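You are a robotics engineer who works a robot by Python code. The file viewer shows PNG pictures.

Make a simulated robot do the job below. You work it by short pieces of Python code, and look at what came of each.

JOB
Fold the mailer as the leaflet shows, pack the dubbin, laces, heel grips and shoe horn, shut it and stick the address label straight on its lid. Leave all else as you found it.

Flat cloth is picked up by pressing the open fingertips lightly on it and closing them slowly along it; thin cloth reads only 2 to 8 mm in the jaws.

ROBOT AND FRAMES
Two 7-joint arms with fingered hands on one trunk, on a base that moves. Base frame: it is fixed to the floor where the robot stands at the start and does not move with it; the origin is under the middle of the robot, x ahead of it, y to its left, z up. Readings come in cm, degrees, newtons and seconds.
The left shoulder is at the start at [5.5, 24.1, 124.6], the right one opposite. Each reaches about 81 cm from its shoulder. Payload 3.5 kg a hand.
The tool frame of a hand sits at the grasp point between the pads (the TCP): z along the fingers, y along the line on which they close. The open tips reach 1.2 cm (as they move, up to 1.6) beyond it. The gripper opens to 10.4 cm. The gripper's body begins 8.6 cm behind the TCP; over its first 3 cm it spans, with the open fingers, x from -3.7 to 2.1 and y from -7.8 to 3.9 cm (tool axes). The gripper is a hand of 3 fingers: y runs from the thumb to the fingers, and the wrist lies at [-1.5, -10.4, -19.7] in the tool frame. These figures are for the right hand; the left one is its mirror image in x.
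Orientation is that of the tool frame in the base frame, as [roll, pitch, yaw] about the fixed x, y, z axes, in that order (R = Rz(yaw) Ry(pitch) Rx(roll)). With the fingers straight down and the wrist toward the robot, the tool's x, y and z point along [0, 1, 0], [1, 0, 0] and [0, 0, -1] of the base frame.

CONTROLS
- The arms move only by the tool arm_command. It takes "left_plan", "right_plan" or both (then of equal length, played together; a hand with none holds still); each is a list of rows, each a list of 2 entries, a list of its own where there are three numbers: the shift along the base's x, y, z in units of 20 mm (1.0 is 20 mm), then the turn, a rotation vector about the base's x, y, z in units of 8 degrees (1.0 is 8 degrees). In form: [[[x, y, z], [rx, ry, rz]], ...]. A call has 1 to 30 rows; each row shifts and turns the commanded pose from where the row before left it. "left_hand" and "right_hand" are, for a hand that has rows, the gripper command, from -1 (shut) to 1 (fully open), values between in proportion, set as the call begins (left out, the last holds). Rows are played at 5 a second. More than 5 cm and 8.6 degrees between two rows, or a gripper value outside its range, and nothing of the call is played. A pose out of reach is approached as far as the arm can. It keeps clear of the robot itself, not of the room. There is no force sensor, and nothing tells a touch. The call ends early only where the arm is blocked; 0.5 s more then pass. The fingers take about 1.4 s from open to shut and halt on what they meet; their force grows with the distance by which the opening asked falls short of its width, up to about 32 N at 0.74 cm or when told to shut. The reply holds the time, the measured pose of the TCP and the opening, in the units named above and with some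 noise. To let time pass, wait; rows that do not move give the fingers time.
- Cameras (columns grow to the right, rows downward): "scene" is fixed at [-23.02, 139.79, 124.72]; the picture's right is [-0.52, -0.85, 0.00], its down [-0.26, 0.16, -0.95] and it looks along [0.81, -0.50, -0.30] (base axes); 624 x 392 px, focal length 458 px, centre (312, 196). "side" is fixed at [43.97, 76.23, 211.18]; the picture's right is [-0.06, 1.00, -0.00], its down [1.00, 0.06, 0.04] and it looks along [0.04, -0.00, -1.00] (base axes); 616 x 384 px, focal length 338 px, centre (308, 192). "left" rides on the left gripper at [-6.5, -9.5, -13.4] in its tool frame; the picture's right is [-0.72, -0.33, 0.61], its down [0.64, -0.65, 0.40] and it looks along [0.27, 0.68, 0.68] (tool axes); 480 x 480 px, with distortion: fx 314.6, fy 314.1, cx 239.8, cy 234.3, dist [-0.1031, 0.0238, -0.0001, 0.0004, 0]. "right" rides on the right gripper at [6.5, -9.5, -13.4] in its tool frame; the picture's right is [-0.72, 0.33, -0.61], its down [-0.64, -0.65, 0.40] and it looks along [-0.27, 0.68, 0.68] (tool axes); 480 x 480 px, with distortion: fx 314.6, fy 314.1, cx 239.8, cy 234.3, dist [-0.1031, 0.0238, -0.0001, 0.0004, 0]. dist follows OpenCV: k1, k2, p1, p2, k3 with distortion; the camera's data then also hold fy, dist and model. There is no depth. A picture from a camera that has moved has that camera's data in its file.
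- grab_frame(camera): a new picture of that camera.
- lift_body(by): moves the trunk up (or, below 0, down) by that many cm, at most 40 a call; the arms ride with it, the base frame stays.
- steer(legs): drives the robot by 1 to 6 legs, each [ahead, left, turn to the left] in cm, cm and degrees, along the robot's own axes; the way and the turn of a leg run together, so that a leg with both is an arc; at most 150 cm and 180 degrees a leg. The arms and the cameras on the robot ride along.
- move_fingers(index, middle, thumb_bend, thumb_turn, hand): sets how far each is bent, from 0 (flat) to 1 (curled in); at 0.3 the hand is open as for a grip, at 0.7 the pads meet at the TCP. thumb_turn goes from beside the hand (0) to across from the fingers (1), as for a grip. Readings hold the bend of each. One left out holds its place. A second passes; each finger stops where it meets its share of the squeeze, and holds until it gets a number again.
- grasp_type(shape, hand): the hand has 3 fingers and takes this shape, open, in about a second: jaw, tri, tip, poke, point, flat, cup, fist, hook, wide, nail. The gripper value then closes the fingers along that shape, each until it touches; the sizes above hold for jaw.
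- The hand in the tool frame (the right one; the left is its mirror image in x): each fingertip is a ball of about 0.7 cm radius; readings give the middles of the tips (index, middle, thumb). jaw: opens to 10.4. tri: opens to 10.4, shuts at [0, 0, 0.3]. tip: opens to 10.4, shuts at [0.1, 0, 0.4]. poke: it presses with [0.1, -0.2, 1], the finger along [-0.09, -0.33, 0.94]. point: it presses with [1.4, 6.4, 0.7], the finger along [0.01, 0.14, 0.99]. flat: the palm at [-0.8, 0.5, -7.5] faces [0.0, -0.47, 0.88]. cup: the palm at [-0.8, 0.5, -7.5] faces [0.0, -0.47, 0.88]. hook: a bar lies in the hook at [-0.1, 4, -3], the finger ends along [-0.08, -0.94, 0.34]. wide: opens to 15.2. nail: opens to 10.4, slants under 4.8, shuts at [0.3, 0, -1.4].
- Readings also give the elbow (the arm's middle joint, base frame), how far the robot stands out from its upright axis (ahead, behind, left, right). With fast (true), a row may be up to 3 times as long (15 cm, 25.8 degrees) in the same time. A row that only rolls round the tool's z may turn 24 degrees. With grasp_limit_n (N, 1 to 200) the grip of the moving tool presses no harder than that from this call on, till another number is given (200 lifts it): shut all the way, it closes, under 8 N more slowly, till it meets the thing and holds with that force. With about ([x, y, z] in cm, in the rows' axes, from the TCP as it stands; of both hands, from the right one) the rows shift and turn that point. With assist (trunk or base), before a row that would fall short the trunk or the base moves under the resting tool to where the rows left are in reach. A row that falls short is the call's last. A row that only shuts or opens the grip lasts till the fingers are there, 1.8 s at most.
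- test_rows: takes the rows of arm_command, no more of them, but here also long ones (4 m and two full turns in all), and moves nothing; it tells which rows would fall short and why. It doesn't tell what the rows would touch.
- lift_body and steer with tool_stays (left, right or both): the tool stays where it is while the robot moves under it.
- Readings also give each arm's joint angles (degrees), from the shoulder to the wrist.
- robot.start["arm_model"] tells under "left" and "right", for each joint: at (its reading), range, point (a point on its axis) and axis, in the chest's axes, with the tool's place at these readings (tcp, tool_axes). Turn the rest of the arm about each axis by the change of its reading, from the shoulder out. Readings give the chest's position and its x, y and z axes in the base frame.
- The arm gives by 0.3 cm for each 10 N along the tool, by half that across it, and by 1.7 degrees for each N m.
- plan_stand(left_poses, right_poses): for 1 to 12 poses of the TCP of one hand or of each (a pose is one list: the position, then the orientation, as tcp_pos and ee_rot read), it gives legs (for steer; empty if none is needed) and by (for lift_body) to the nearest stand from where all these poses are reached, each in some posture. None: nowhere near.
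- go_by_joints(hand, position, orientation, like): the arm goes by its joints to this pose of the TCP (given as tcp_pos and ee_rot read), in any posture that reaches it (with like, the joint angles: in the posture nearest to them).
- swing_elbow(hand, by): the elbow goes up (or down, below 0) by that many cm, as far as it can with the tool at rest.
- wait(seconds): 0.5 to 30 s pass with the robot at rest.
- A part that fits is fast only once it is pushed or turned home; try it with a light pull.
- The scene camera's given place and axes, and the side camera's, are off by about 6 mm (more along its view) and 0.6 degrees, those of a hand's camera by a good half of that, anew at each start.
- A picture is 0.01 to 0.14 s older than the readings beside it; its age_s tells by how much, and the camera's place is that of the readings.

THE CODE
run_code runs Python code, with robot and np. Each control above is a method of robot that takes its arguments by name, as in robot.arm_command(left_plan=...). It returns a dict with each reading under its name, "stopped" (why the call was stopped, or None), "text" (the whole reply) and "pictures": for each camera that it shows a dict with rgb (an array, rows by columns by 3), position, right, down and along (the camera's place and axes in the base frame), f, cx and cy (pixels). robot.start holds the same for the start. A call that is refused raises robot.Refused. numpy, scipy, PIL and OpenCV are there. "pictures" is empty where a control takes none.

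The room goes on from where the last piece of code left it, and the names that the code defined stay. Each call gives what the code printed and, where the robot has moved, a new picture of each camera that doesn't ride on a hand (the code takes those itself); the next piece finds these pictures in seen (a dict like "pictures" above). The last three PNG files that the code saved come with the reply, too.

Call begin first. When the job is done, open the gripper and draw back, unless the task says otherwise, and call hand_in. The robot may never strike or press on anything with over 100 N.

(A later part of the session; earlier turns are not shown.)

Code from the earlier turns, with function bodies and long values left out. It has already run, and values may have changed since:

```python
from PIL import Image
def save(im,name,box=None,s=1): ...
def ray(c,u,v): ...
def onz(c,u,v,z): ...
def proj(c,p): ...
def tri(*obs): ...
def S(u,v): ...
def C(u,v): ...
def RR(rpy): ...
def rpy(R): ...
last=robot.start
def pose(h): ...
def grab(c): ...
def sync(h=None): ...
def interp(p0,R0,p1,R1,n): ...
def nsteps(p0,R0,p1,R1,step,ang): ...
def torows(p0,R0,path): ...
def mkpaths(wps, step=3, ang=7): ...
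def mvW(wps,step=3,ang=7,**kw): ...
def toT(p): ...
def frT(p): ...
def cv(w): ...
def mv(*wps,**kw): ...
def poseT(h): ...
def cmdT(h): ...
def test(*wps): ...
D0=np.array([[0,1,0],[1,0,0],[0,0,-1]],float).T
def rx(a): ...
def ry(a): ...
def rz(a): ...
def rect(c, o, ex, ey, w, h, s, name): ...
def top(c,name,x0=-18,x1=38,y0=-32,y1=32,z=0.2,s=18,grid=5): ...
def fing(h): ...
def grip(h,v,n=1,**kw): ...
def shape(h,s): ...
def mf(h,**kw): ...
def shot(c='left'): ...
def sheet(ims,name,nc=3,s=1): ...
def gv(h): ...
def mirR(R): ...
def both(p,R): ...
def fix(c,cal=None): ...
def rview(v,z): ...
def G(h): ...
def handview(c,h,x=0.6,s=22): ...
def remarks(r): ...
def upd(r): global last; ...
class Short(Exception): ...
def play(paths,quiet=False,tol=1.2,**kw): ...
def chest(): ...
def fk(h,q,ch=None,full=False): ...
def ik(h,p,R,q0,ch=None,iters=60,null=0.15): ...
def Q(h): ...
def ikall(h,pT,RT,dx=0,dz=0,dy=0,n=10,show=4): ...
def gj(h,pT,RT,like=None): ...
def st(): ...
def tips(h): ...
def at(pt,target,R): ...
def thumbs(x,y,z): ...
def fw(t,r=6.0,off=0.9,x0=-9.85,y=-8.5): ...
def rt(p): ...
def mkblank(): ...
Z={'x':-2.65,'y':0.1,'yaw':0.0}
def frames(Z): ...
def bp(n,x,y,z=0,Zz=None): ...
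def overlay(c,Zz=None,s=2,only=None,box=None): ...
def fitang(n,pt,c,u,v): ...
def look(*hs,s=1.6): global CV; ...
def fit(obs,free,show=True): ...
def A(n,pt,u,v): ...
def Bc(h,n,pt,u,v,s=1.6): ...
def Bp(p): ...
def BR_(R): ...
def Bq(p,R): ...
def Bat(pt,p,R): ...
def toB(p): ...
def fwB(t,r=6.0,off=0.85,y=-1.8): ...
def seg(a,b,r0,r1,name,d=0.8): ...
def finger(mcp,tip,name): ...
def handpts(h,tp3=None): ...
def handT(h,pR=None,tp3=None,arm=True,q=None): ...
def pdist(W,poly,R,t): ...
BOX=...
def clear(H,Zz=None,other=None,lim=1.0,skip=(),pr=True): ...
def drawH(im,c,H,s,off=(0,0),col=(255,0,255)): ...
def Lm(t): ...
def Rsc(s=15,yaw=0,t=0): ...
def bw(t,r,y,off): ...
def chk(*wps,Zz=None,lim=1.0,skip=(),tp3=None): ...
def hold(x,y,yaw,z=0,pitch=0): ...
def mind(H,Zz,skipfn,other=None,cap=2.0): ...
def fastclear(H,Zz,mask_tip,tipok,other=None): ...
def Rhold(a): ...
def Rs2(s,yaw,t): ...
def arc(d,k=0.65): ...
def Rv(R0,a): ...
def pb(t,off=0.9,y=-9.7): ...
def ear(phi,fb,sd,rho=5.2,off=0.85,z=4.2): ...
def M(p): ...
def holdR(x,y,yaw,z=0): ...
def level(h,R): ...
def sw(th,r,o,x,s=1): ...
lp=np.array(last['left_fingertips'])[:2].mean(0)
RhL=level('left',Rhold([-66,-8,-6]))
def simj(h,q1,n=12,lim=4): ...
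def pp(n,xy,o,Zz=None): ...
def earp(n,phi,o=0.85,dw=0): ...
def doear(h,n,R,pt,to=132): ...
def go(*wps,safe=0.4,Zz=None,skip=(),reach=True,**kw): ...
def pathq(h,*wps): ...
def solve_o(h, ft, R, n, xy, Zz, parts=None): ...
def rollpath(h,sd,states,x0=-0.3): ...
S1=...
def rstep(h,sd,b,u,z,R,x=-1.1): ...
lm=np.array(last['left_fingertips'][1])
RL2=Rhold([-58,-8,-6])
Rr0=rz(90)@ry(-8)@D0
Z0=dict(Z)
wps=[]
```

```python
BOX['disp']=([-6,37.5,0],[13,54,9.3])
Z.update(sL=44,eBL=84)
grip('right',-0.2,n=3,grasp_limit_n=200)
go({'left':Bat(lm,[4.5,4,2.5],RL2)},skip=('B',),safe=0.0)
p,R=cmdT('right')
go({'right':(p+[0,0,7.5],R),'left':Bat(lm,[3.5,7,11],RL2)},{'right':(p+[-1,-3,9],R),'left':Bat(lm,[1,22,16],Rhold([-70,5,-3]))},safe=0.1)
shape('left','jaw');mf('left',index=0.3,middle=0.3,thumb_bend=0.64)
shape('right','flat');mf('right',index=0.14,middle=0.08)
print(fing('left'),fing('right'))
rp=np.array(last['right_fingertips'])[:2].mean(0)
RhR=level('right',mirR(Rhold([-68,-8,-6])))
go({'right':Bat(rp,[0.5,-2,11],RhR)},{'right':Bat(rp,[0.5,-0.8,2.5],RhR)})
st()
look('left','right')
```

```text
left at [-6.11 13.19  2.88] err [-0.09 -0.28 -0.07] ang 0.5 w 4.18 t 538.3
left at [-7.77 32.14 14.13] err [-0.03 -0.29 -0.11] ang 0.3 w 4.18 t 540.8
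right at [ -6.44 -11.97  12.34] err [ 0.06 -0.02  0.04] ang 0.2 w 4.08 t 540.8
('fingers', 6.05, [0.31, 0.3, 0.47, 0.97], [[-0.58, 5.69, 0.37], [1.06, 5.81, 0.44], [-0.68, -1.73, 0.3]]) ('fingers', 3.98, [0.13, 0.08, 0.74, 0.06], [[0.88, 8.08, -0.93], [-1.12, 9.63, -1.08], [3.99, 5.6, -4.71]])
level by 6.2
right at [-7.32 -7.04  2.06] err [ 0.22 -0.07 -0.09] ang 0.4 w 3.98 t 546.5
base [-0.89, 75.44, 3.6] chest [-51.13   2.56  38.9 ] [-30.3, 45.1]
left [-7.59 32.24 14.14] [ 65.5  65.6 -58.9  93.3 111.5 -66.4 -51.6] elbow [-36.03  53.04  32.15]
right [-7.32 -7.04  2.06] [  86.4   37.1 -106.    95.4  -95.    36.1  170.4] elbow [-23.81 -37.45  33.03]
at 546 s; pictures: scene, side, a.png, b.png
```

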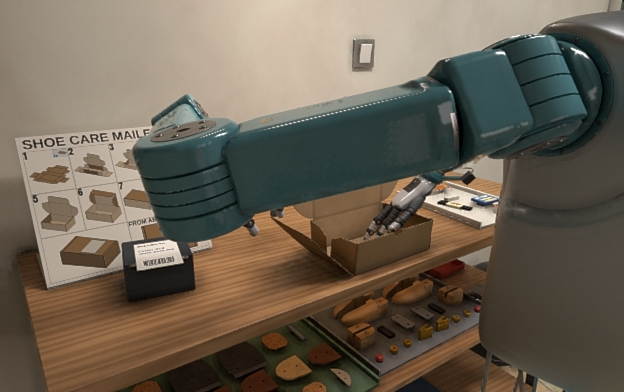

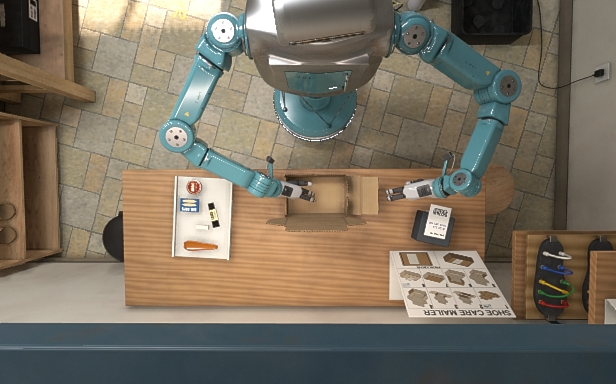

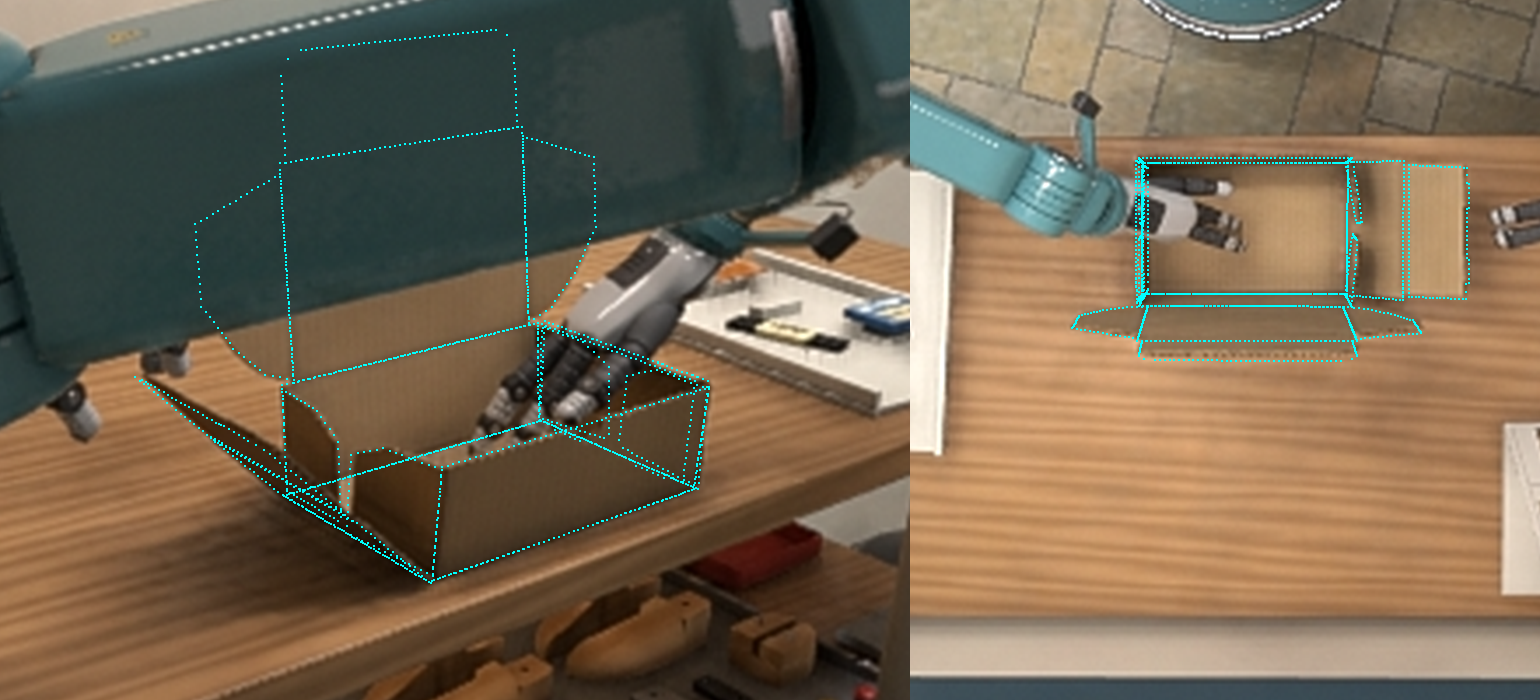

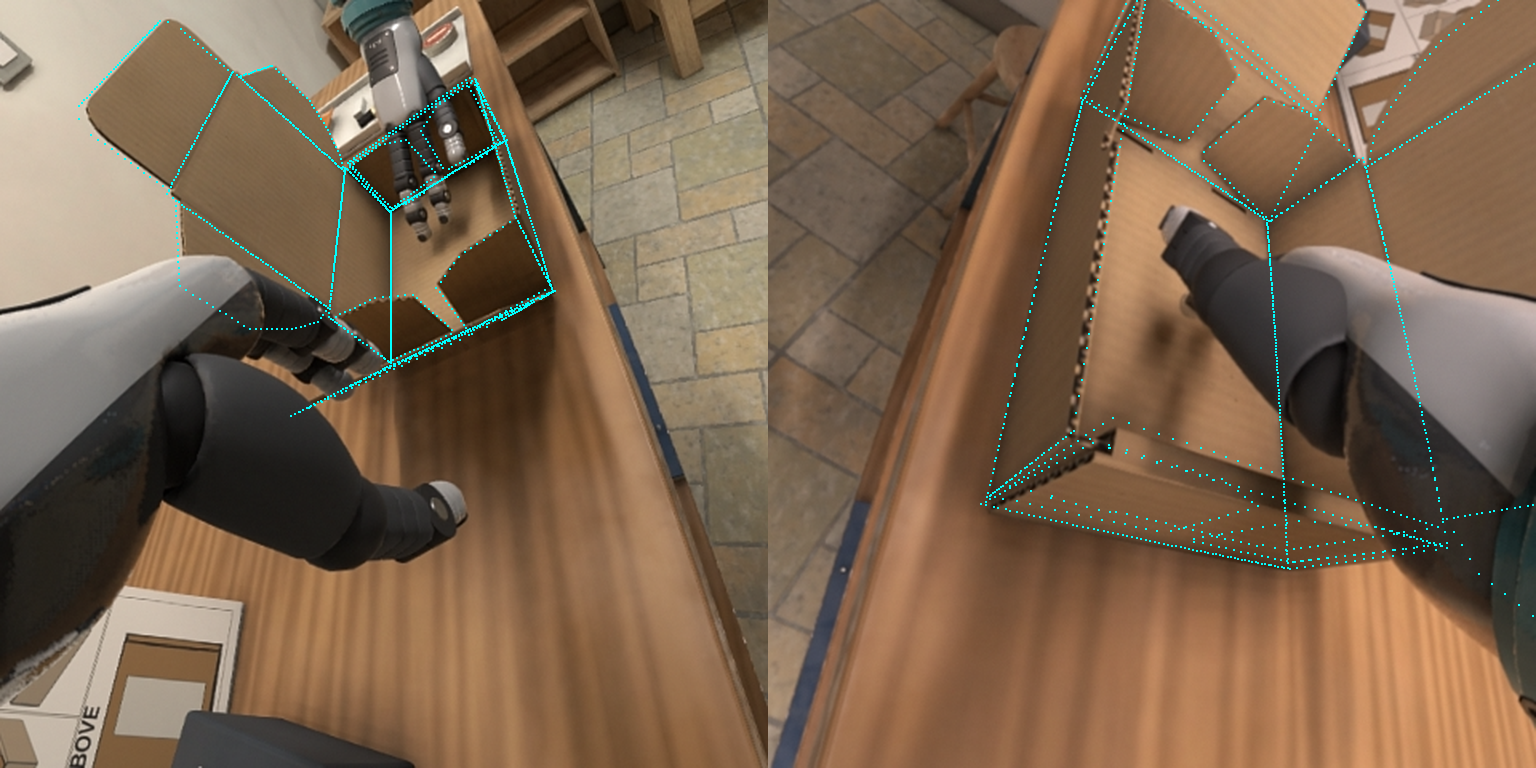

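```python
mv({'right':Bat(rp,[0.5,-0.8,0.2],RhR)},step=1);print(fing('right'));st()
Z.update(sR=88.5,iR=91.5)
S2=[(44,0,25,5.8),(51,0,27,5.4)]+S1[2:13]
RP=rollpath('left',1,S2)
p,R=RP[0][0]['left']
chk({'left':(p+[0,1.6,0.9],R)},*[w for w,_ in RP],skip=('iL','sL','pL'),lim=2)
```

```text
right at [-7.37 -6.88  0.22] err [0.17 0.1  0.37] ang 1.5 w 3.98 t 547.6
('fingers', 3.98, [0.13, 0.07, 0.74, 0.06], [[0.93, 8.14, -1.0], [-1.15, 9.62, -1.14], [3.99, 5.6, -4.71]])
base [-0.9, 75.43, 3.6] chest [-51.     2.63  38.94] [-30.3, 45.1]
left [-7.63 32.23 14.13] [ 65.5  65.6 -58.9  93.3 111.5 -66.4 -51.6] elbow [-36.03  53.04  32.15]
right [-7.37 -6.88  0.22] [  83.6   36.7 -106.    93.4  -95.8   33.3  168.9] elbow [-24.09 -37.22  31.69]
44 0 o 1.32 tip [-0.3 22.2  8.8] thumb [-1.2 29.   5.7] {}
51 0 o 1.16 tip [-0.3 20.7  9.8] thumb [-1.2 27.4  6.5] {}
58 0 o 1.04 tip [-0.3 19.1 10.7] thumb [-1.2 25.6  7. ] {}
68 0 o 1.04 tip [-0.3 17.1 11.9] thumb [-1.2 23.8  8.4] {}
78 0 o 1.05 tip [-0.3 15.  12.7] thumb [-1.2 21.8  9.5] {}
88 0 o 1.05 tip [-0.3 12.8 13.2] thumb [-1.2 19.6 10.1] {}
90 15 o 1.05 tip [-0.3 10.9 13.3] thumb [-1.2 17.8 10.3] {}
90 30 o 1.04 tip [-0.3  9.5 13. ] thumb [-1.2 16.4 10.3] {}
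90 45 o 1.04 tip [-0.3  8.2 12.4] thumb [-1.2 15.2 10. ] {}
90 60 o 1.03 tip [-0.3  7.1 11.5] thumb [-1.2 14.2  9.2] {}
90 75 o 1.01 tip [-0.3  6.3 10.3] thumb [-1.2 13.4  8.1] {}
90 90 o 1.00 tip [-0.3  5.8  9. ] thumb [-1.2 12.9  6.9] {'thT/eFL': 0.3, 'thT/sL': 0.8, 'thT/pL': 0.9}
90 105 o 0.98 tip [-0.3  5.5  7.6] thumb [-1.2 12.7  5.6] {'thT/eFL': -0.3, 'thT/sL': 0.6}
chk n 16 {'l:thT/eFL': (-0.3, 15), 'l:th2/disp': (0.3, 2), 'l:th1/disp': (0.5, 2), 'l:thT/eBL': (1.5, 15), 'l:thT/disp': (1.6, 1), 'l:th2/eFL': (1.6, 15)} margin {'left': 30} err {'left': np.float64(0.0)}
at 548 s; pictures: scene, side
```

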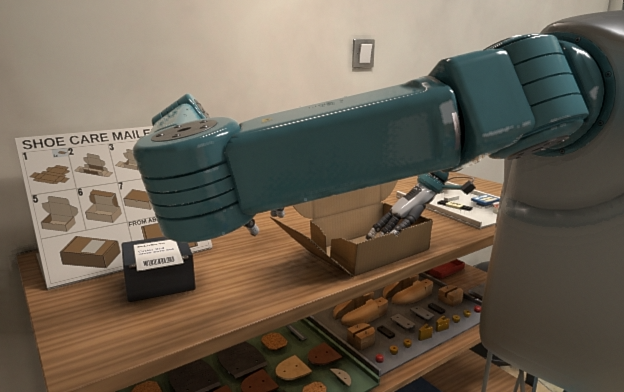

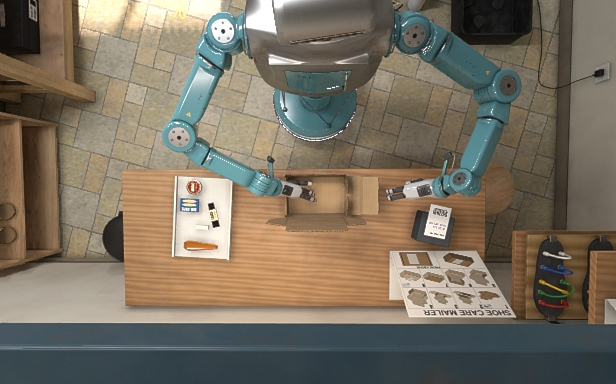

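```python
S2[0]=(45,0,17,5.9);S2[1]=(51,0,21,5.5);S2[2]=(58,0,25,5.1);S2[3]=(68,0,26,5.0)
RP=rollpath('left',1,S2[:9])
p,R=RP[0][0]['left']
go({'left':(p+[0,1.3,3],R)},{'left':(p+[0,1.3,0.6],R)},safe=0.2,step=2)
mv(*[w for w,_ in RP[:6]],step=1.3)
mv(*[w for w,_ in RP[6:9]],step=1.0)
Z.update(RP[8][1]);Z.update(eFL=90,eBL=90);st()
look('left','right')
```

```text
45 0 o 1.51 tip [-0.3 22.3  8.9] thumb [-1.2 29.4  6.8] {}
51 0 o 1.33 tip [-0.3 20.9  9.8] thumb [-1.2 27.9  7.2] {}
58 0 o 1.04 tip [-0.3 19.2 10.7] thumb [-1.2 26.   7.7] {}
68 0 o 1.04 tip [-0.3 17.1 11.9] thumb [-1.2 23.9  8.7] {}
78 0 o 1.05 tip [-0.3 15.  12.7] thumb [-1.2 21.8  9.5] {}
88 0 o 1.05 tip [-0.3 12.8 13.2] thumb [-1.2 19.6 10.1] {}
90 15 o 1.05 tip [-0.3 10.9 13.3] thumb [-1.2 17.8 10.3] {}
90 30 o 1.04 tip [-0.3  9.5 13. ] thumb [-1.2 16.4 10.3] {}
90 45 o 1.04 tip [-0.3  8.2 12.4] thumb [-1.2 15.2 10. ] {}
left at [-5.03 30.84  8.27] err [ 0.01 -0.33  0.05] ang 0.5 w 6.05 t 550.0
left at [-4.94 19.94 11.1 ] err [ 0.1  -0.2   0.01] ang 0.5 w 5.74 t 552.9
left at [-4.92 15.58 10.9 ] err [ 0.12 -0.14  0.07] ang 0.5 w 6.04 t 554.6
base [-0.9, 75.44, 3.6] chest [-51.18   2.64  38.96] [-30.3, 45.1]
left [-4.92 15.58 10.9 ] [ 64.3  41.7 -62.1  80.7 118.2 -63.5 -70.1] elbow [-28.22  45.07  26.76]
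right [-7.29 -6.74  0.3 ] [  83.5   36.6 -105.8   93.3  -95.7   33.   168.6] elbow [-23.95 -37.    31.95]
at 555 s; pictures: scene, side, a.png, b.png
```

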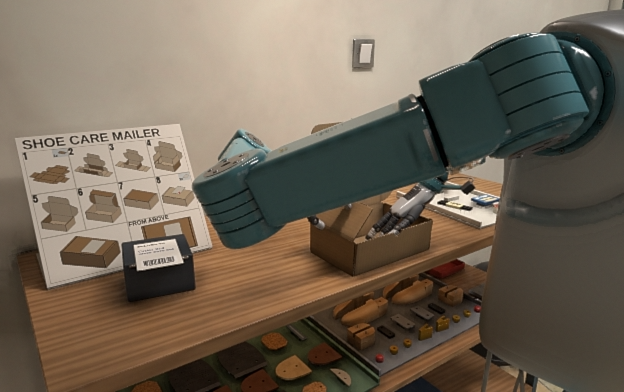

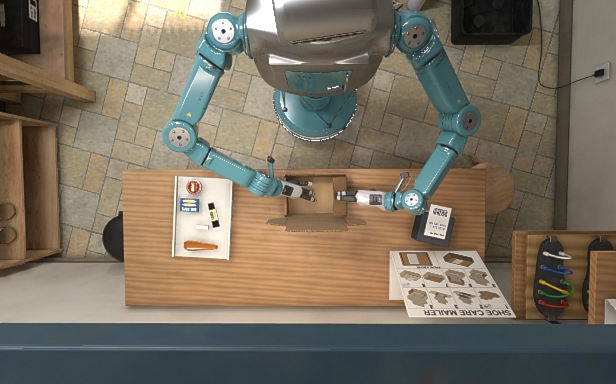

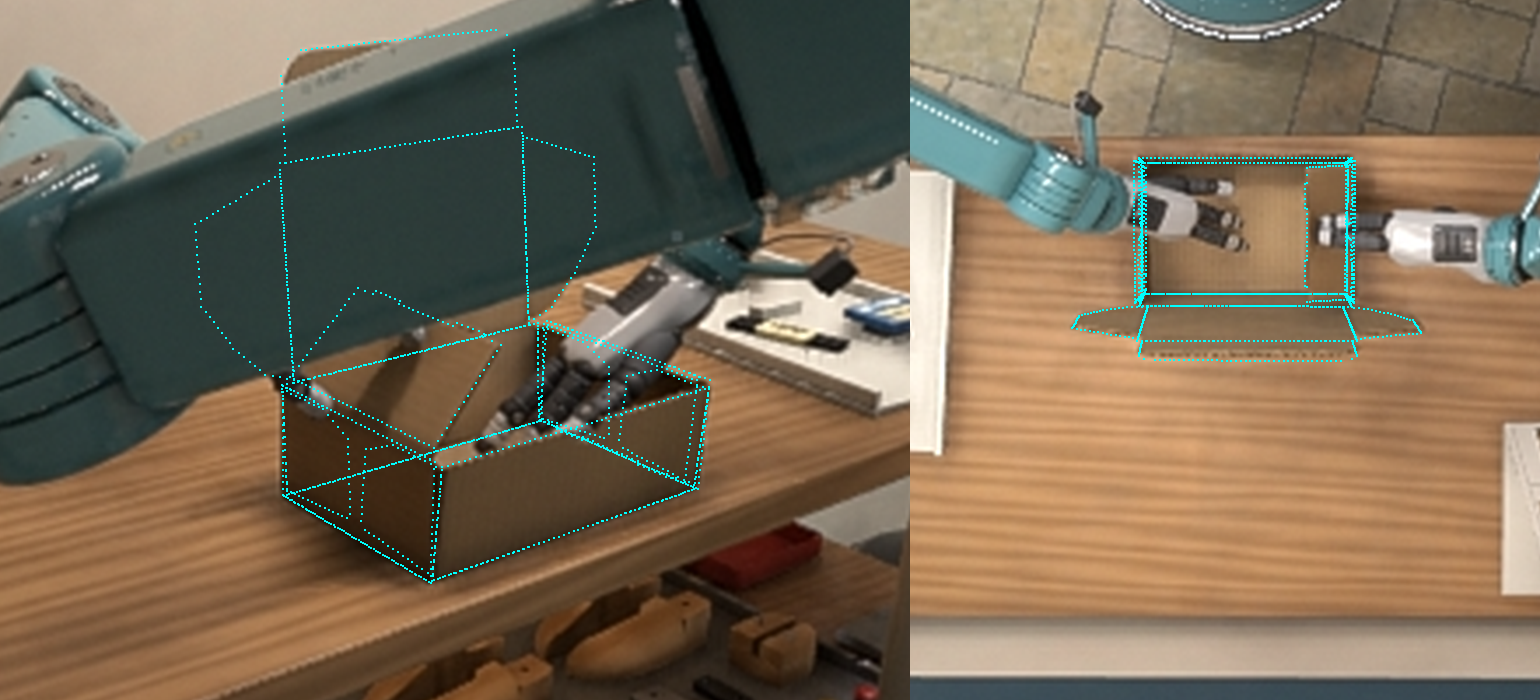

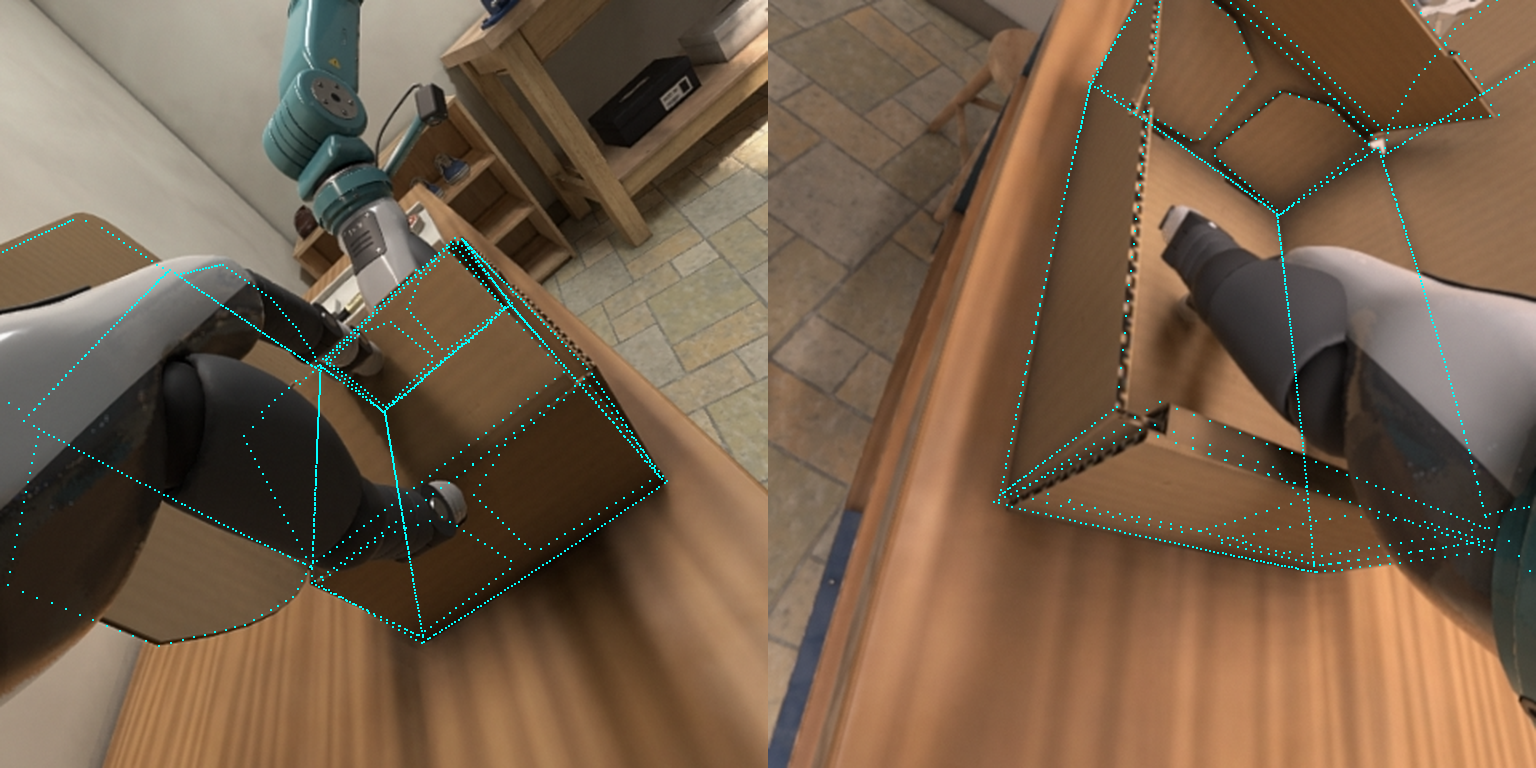

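```python
RP=rollpath('left',1,S1[9:13])
mv(*[w for w,_ in RP],step=1.0)
Z.update(RP[-1][1]);print(fing('left'),toB(tips('left')).round(2).tolist())
Rl=BR_(rz(-90)@ry(-14)@D0)
rstep('left',1,0.37,12.45,4.3,Rl,x=-1.2)
rstep('left',1,0.45,12.35,3.3,Rl,x=-1.0)
Z.update(pL=80,iL=55)
look('left','right')
```

```text
90 60 o 1.03 tip [-0.3  7.1 11.5] thumb [-1.  14.5  8.8] {}
90 75 o 1.11 tip [-0.3  6.3 10.4] thumb [-1.  13.7  7.9] {}
90 90 o 1.20 tip [-0.3  5.8  9.2] thumb [-1.  13.2  6.8] {}
90 105 o 1.26 tip [-0.3  5.4  7.8] thumb [-1.  13.   5.5] {'thT/sL': 0.8}
left at [-4.77 13.39  6.36] err [0.01 0.   0.08] ang 0.3 w 6.07 t 556.9
('fingers', 6.07, [0.3, 0.29, 0.48, 0.97], [[-0.6, 5.93, 0.25], [0.87, 6.15, 0.09], [-0.68, -1.73, 0.3]]) [[-0.84, 5.62, 7.75], [0.64, 5.46, 7.97], [-0.95, 12.97, 5.59]]
0.37 [0.34, 0.38, 0.48, 0.97] [[-0.99, 5.64, 5.93], [0.74, 5.79, 6.06], [-1.11, 12.36, 4.46]]
0.45 [0.33, 0.45, 0.51, 0.97] [[-0.99, 5.23, 5.24], [0.81, 6.68, 4.78], [-1.02, 12.13, 3.53]]
at 561 s; pictures: scene, side, a.png, b.png
```

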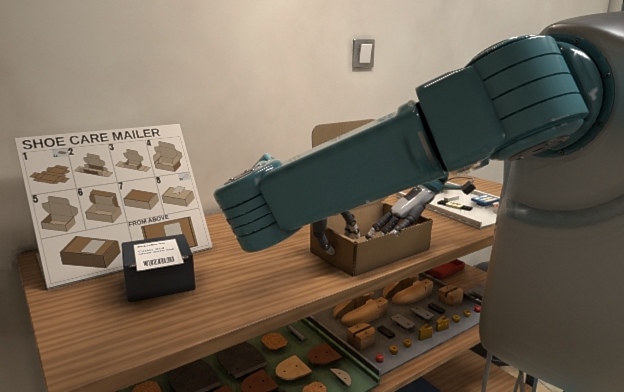

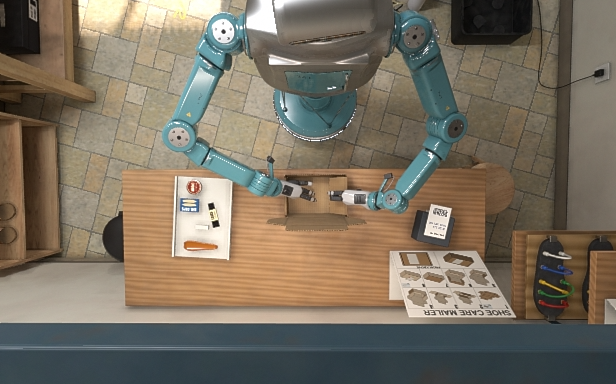

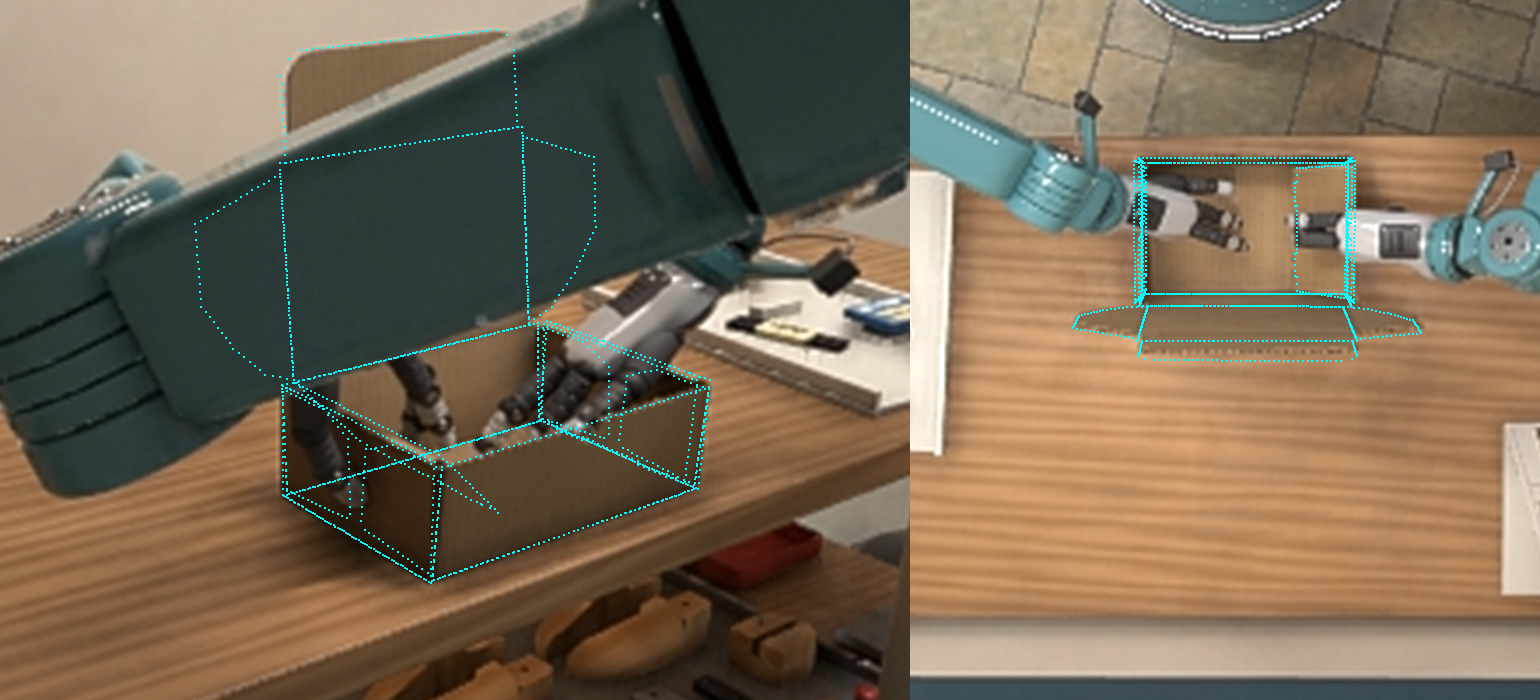

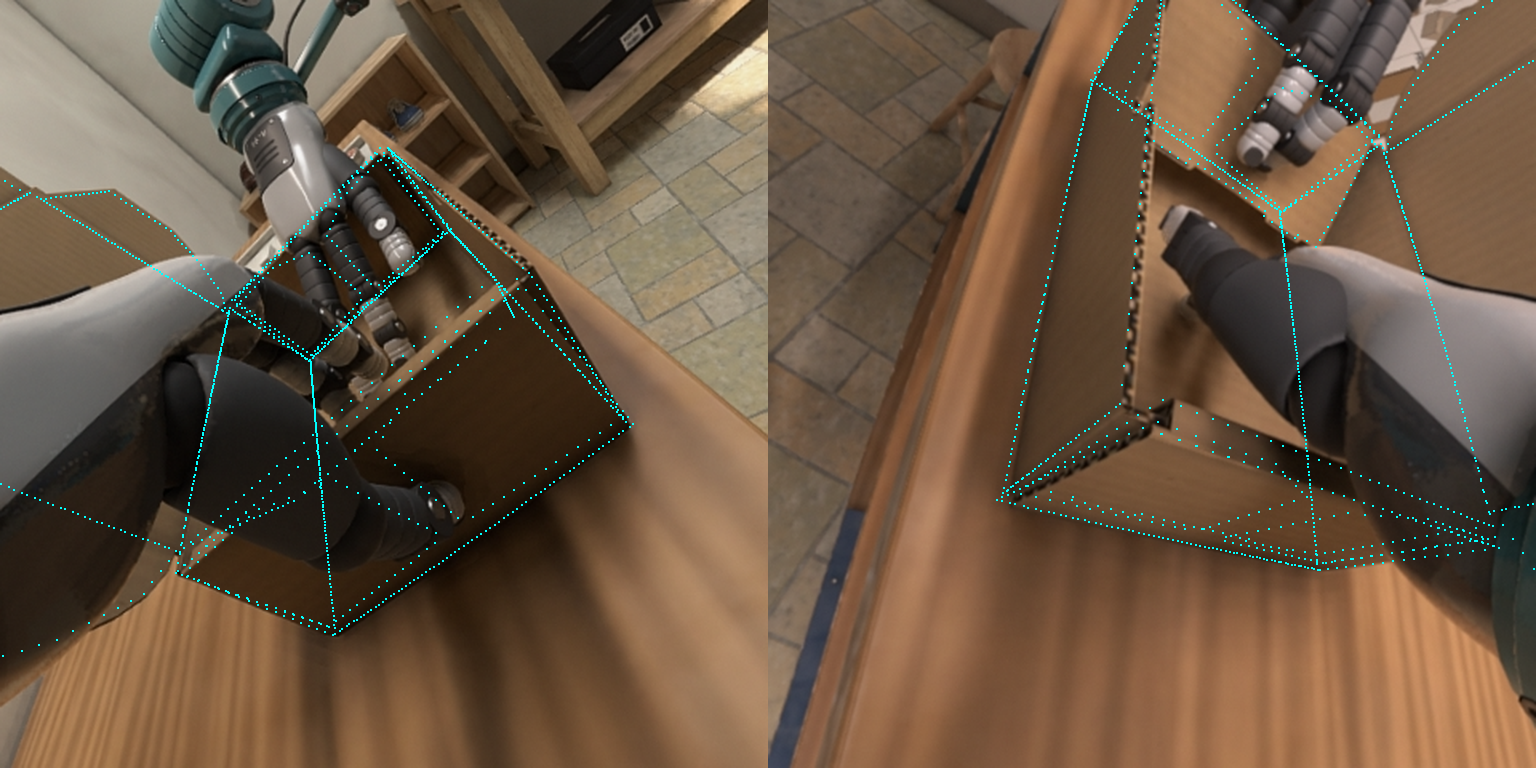

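```python
mf('left',index=0.46,middle=0.46);print(fing('left')[2])
rstep('left',1,0.53,12.3,2.8,Rl,x=-1.0)
rstep('left',1,0.61,12.3,2.5,Rl,x=-1.0)
for b in (0.68,0.74,0.82):
    mf('left',index=b,middle=b);print(b,fing('left')[1:3],toB(tips('left')).round(2).tolist())
Z.update(pL=90,iL=90)
look('left','right')
```

```text
[0.46, 0.47, 0.64, 0.98]
0.53 [0.52, 0.53, 0.63, 0.98] [[-0.82, 7.74, 4.11], [0.87, 7.81, 4.13], [-0.93, 12.28, 3.14]]
0.61 [0.6, 0.62, 0.62, 0.98] [[-0.89, 8.45, 3.73], [0.78, 8.73, 3.45], [-0.92, 12.1, 3.03]]
0.68 (1.67, [0.64, 0.65, 0.61, 0.98]) [[-0.93, 8.87, 3.48], [0.88, 8.84, 3.44], [-0.95, 12.08, 2.97]]
0.74 (1.66, [0.66, 0.67, 0.6, 0.98]) [[-1.06, 9.29, 3.59], [0.76, 9.28, 3.53], [-1.07, 12.37, 2.83]]
0.82 (1.48, [0.7, 0.7, 0.6, 0.97]) [[-0.84, 9.48, 3.45], [0.52, 9.5, 3.57], [-1.02, 12.39, 2.75]]
at 570 s; pictures: scene, side, a.png, b.png
```

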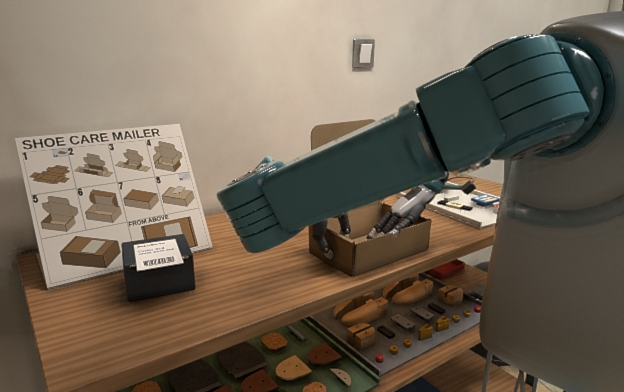

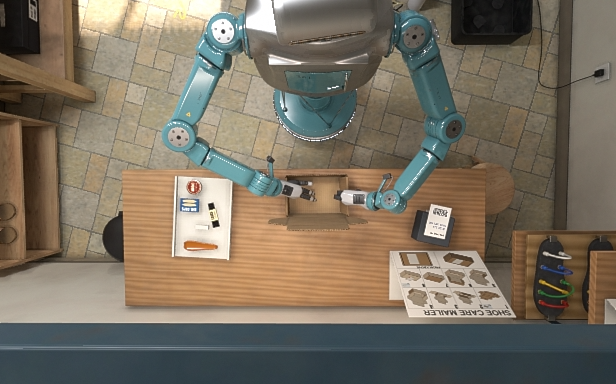

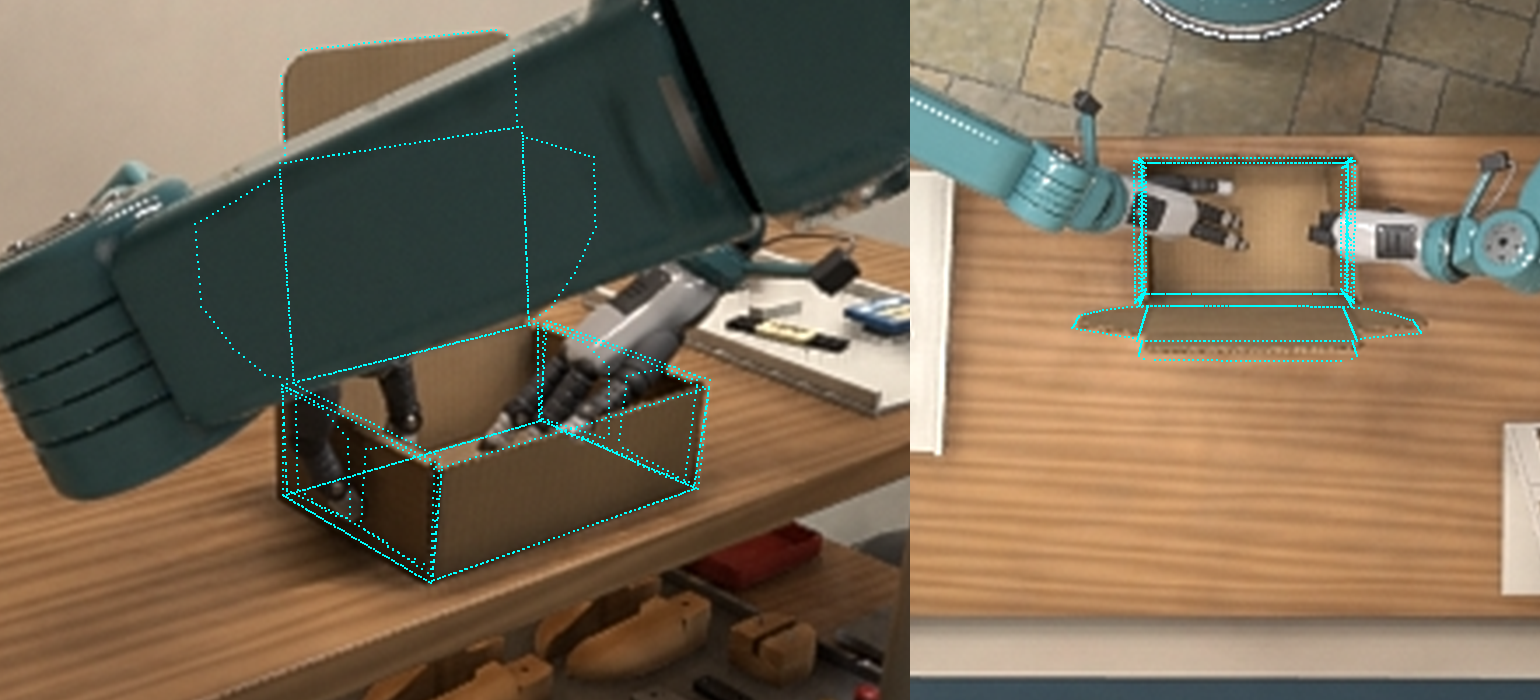

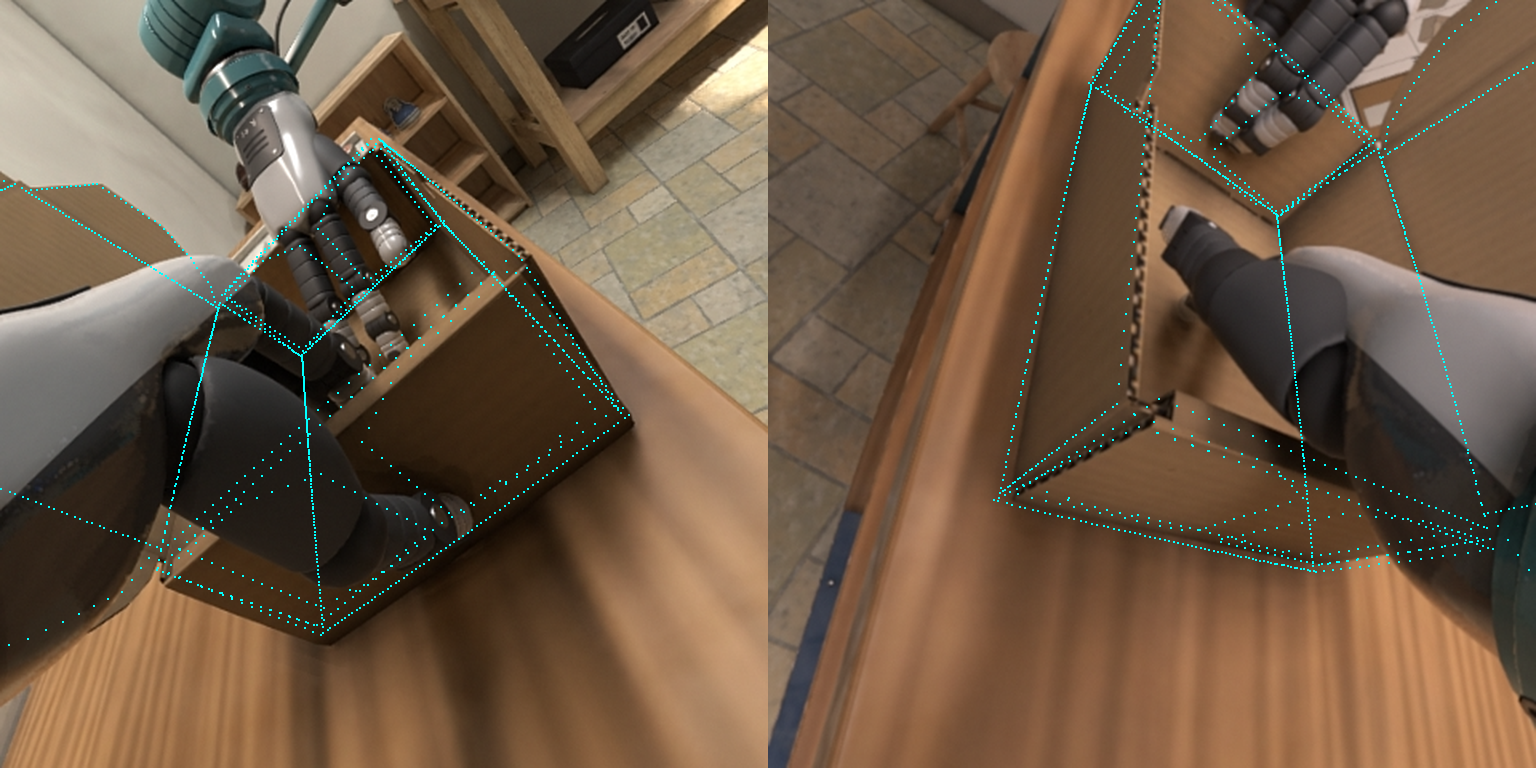

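```python
Z['y']+=0.35
for b in (0.9,0.98):
    mf('left',index=b,middle=b);print(b,fing('left')[1:3],toB(tips('left')).round(2).tolist())
    if fing('left')[1]<0.8: break
look('left','right')
Image.fromarray(CV['right']['rgb'][0:200,200:420]).resize((1100,1000),Image.LANCZOS).save('c.png')
```

```text
0.9 (1.24, [0.72, 0.72, 0.6, 0.98]) [[-0.98, 9.76, 3.66], [0.76, 9.8, 3.62], [-0.97, 12.37, 2.77]]
0.98 (0.95, [0.73, 0.73, 0.6, 0.98]) [[-1.05, 9.99, 3.55], [0.75, 10.04, 3.69], [-0.91, 12.16, 2.55]]
at 573 s; pictures: scene, side, a.png, b.png, c.png
```

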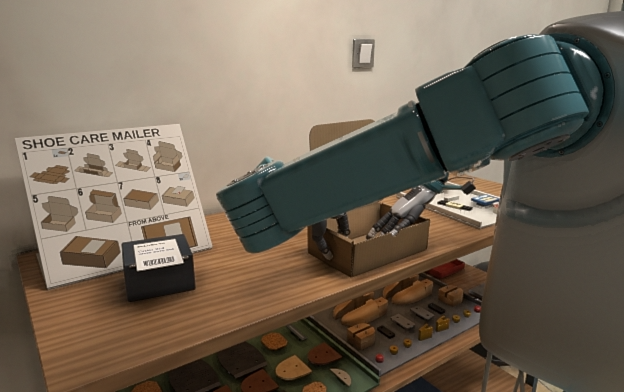

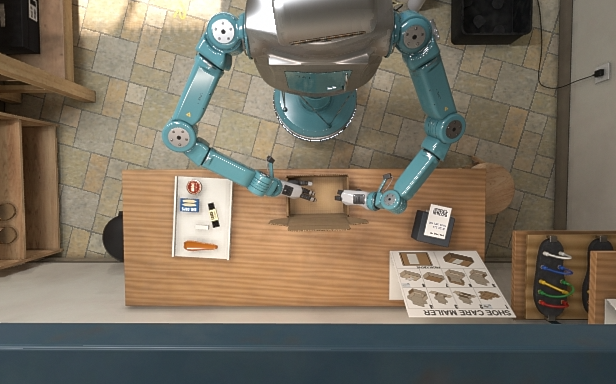

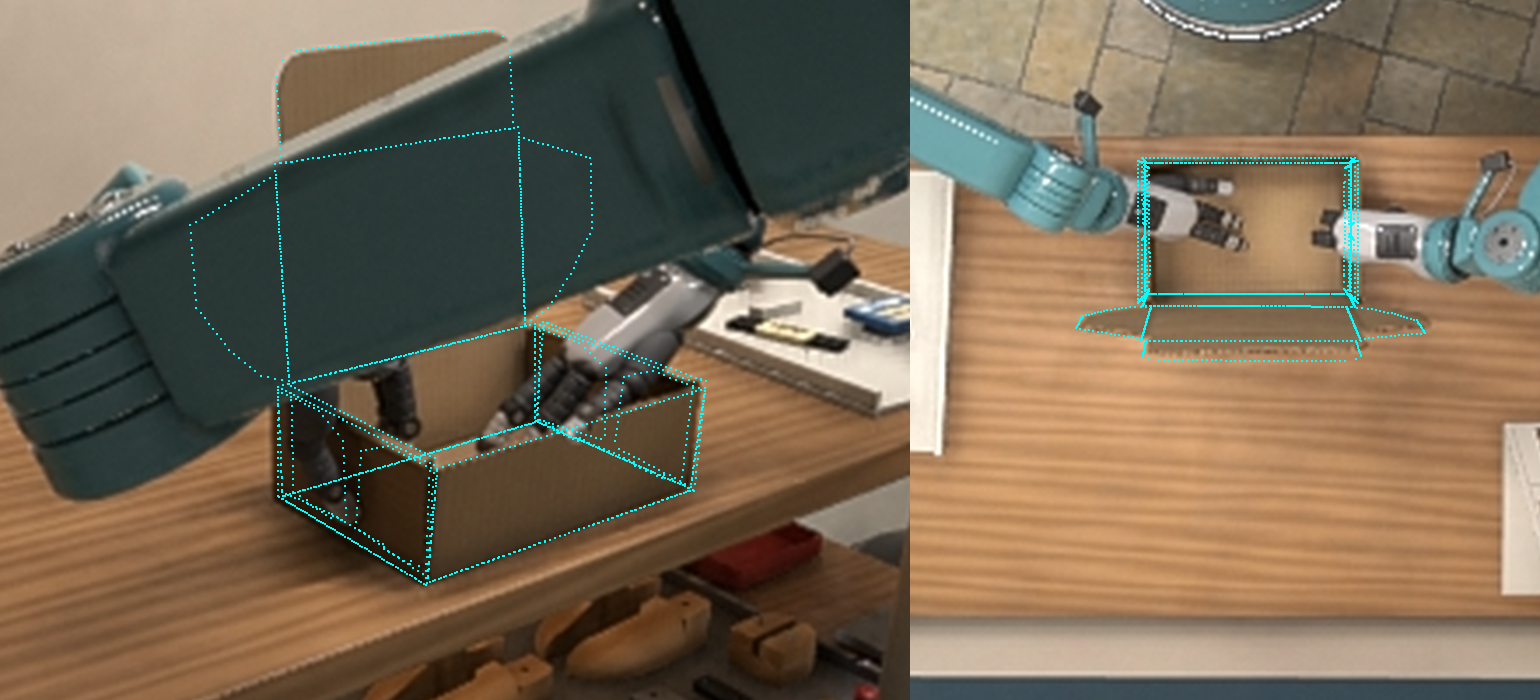

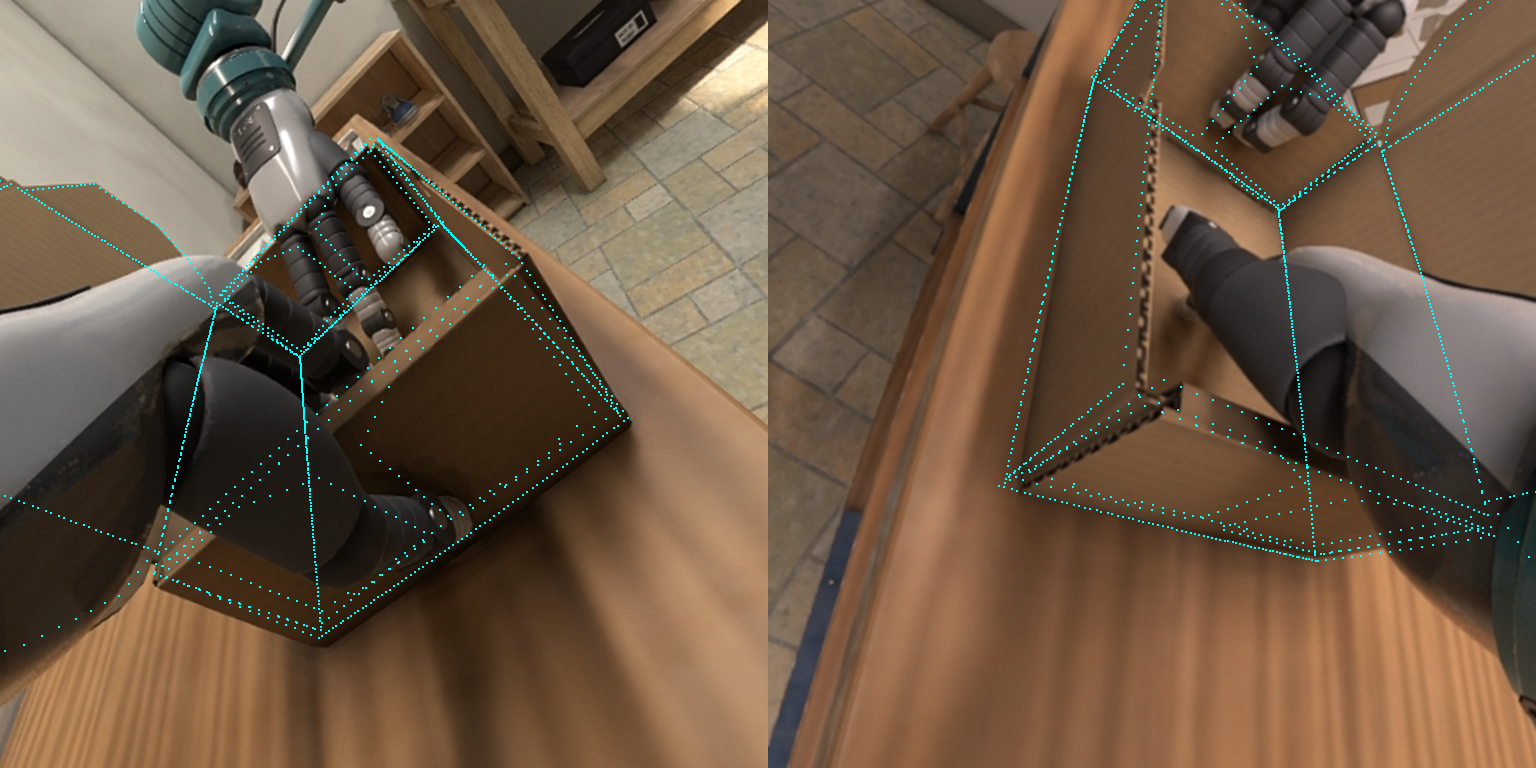

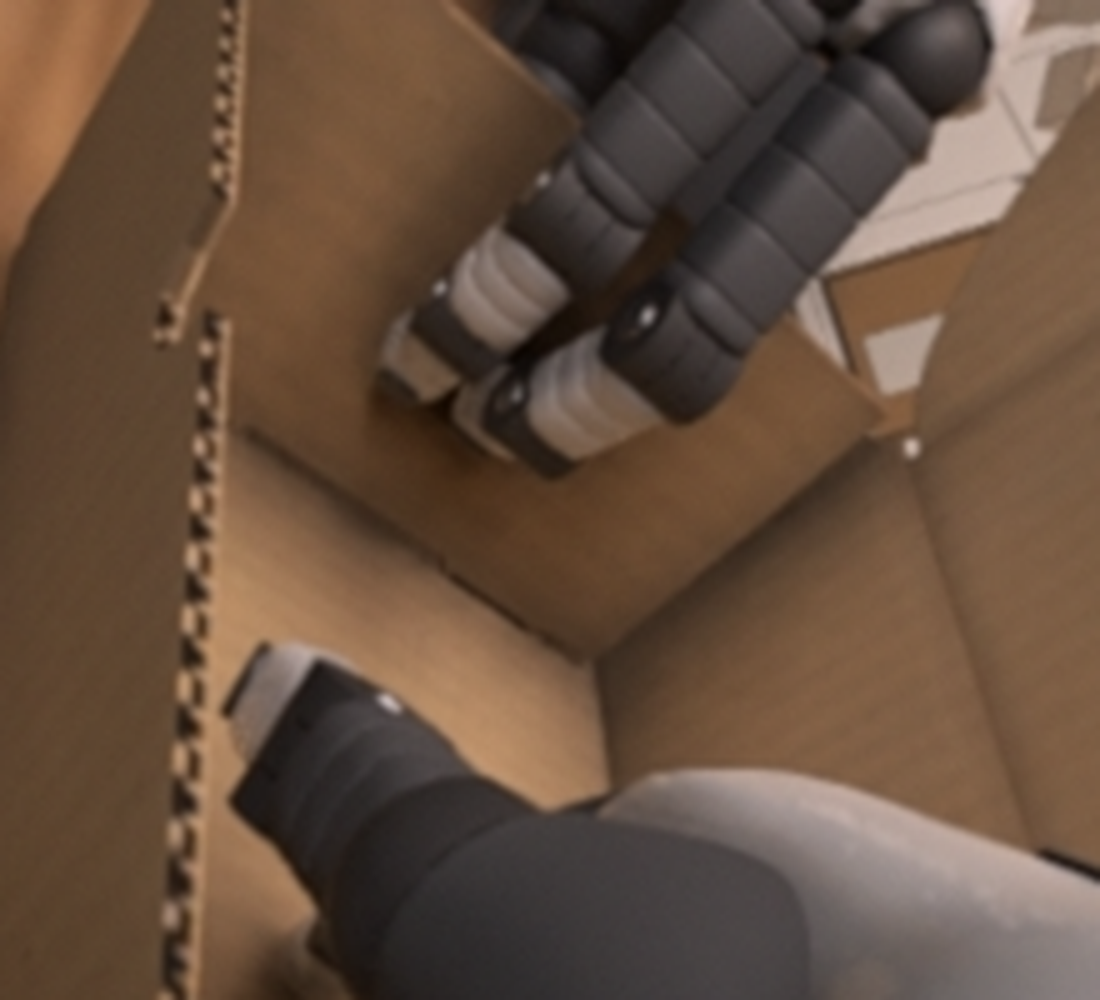

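```python
mf('left',thumb_bend=0.74);print(fing('left')[1:3],toB(tips('left')).round(2).tolist())
mf('left',index=0.55,middle=0.55);print(fing('left')[1:3],toB(tips('left')).round(2).tolist())
mf('left',thumb_bend=0.5);print(fing('left')[1:3],toB(tips('left')).round(2).tolist())
look('left','right')
Image.fromarray(CV['right']['rgb'][0:200,200:420]).resize((1100,1000),Image.LANCZOS).save('c.png')
```

```text
(0.77, [0.74, 0.74, 0.7, 0.98]) [[-1.06, 10.28, 3.48], [0.67, 10.31, 3.61], [-0.82, 12.19, 2.3]]
(3.41, [0.57, 0.57, 0.67, 0.98]) [[-1.25, 7.77, 3.77], [0.65, 7.87, 3.7], [-0.84, 12.35, 2.22]]
(4.66, [0.55, 0.55, 0.5, 0.99]) [[-0.81, 7.59, 3.48], [0.86, 7.53, 3.44], [-0.42, 13.56, 2.11]]
at 576 s; pictures: scene, side, a.png, b.png, c.png
```

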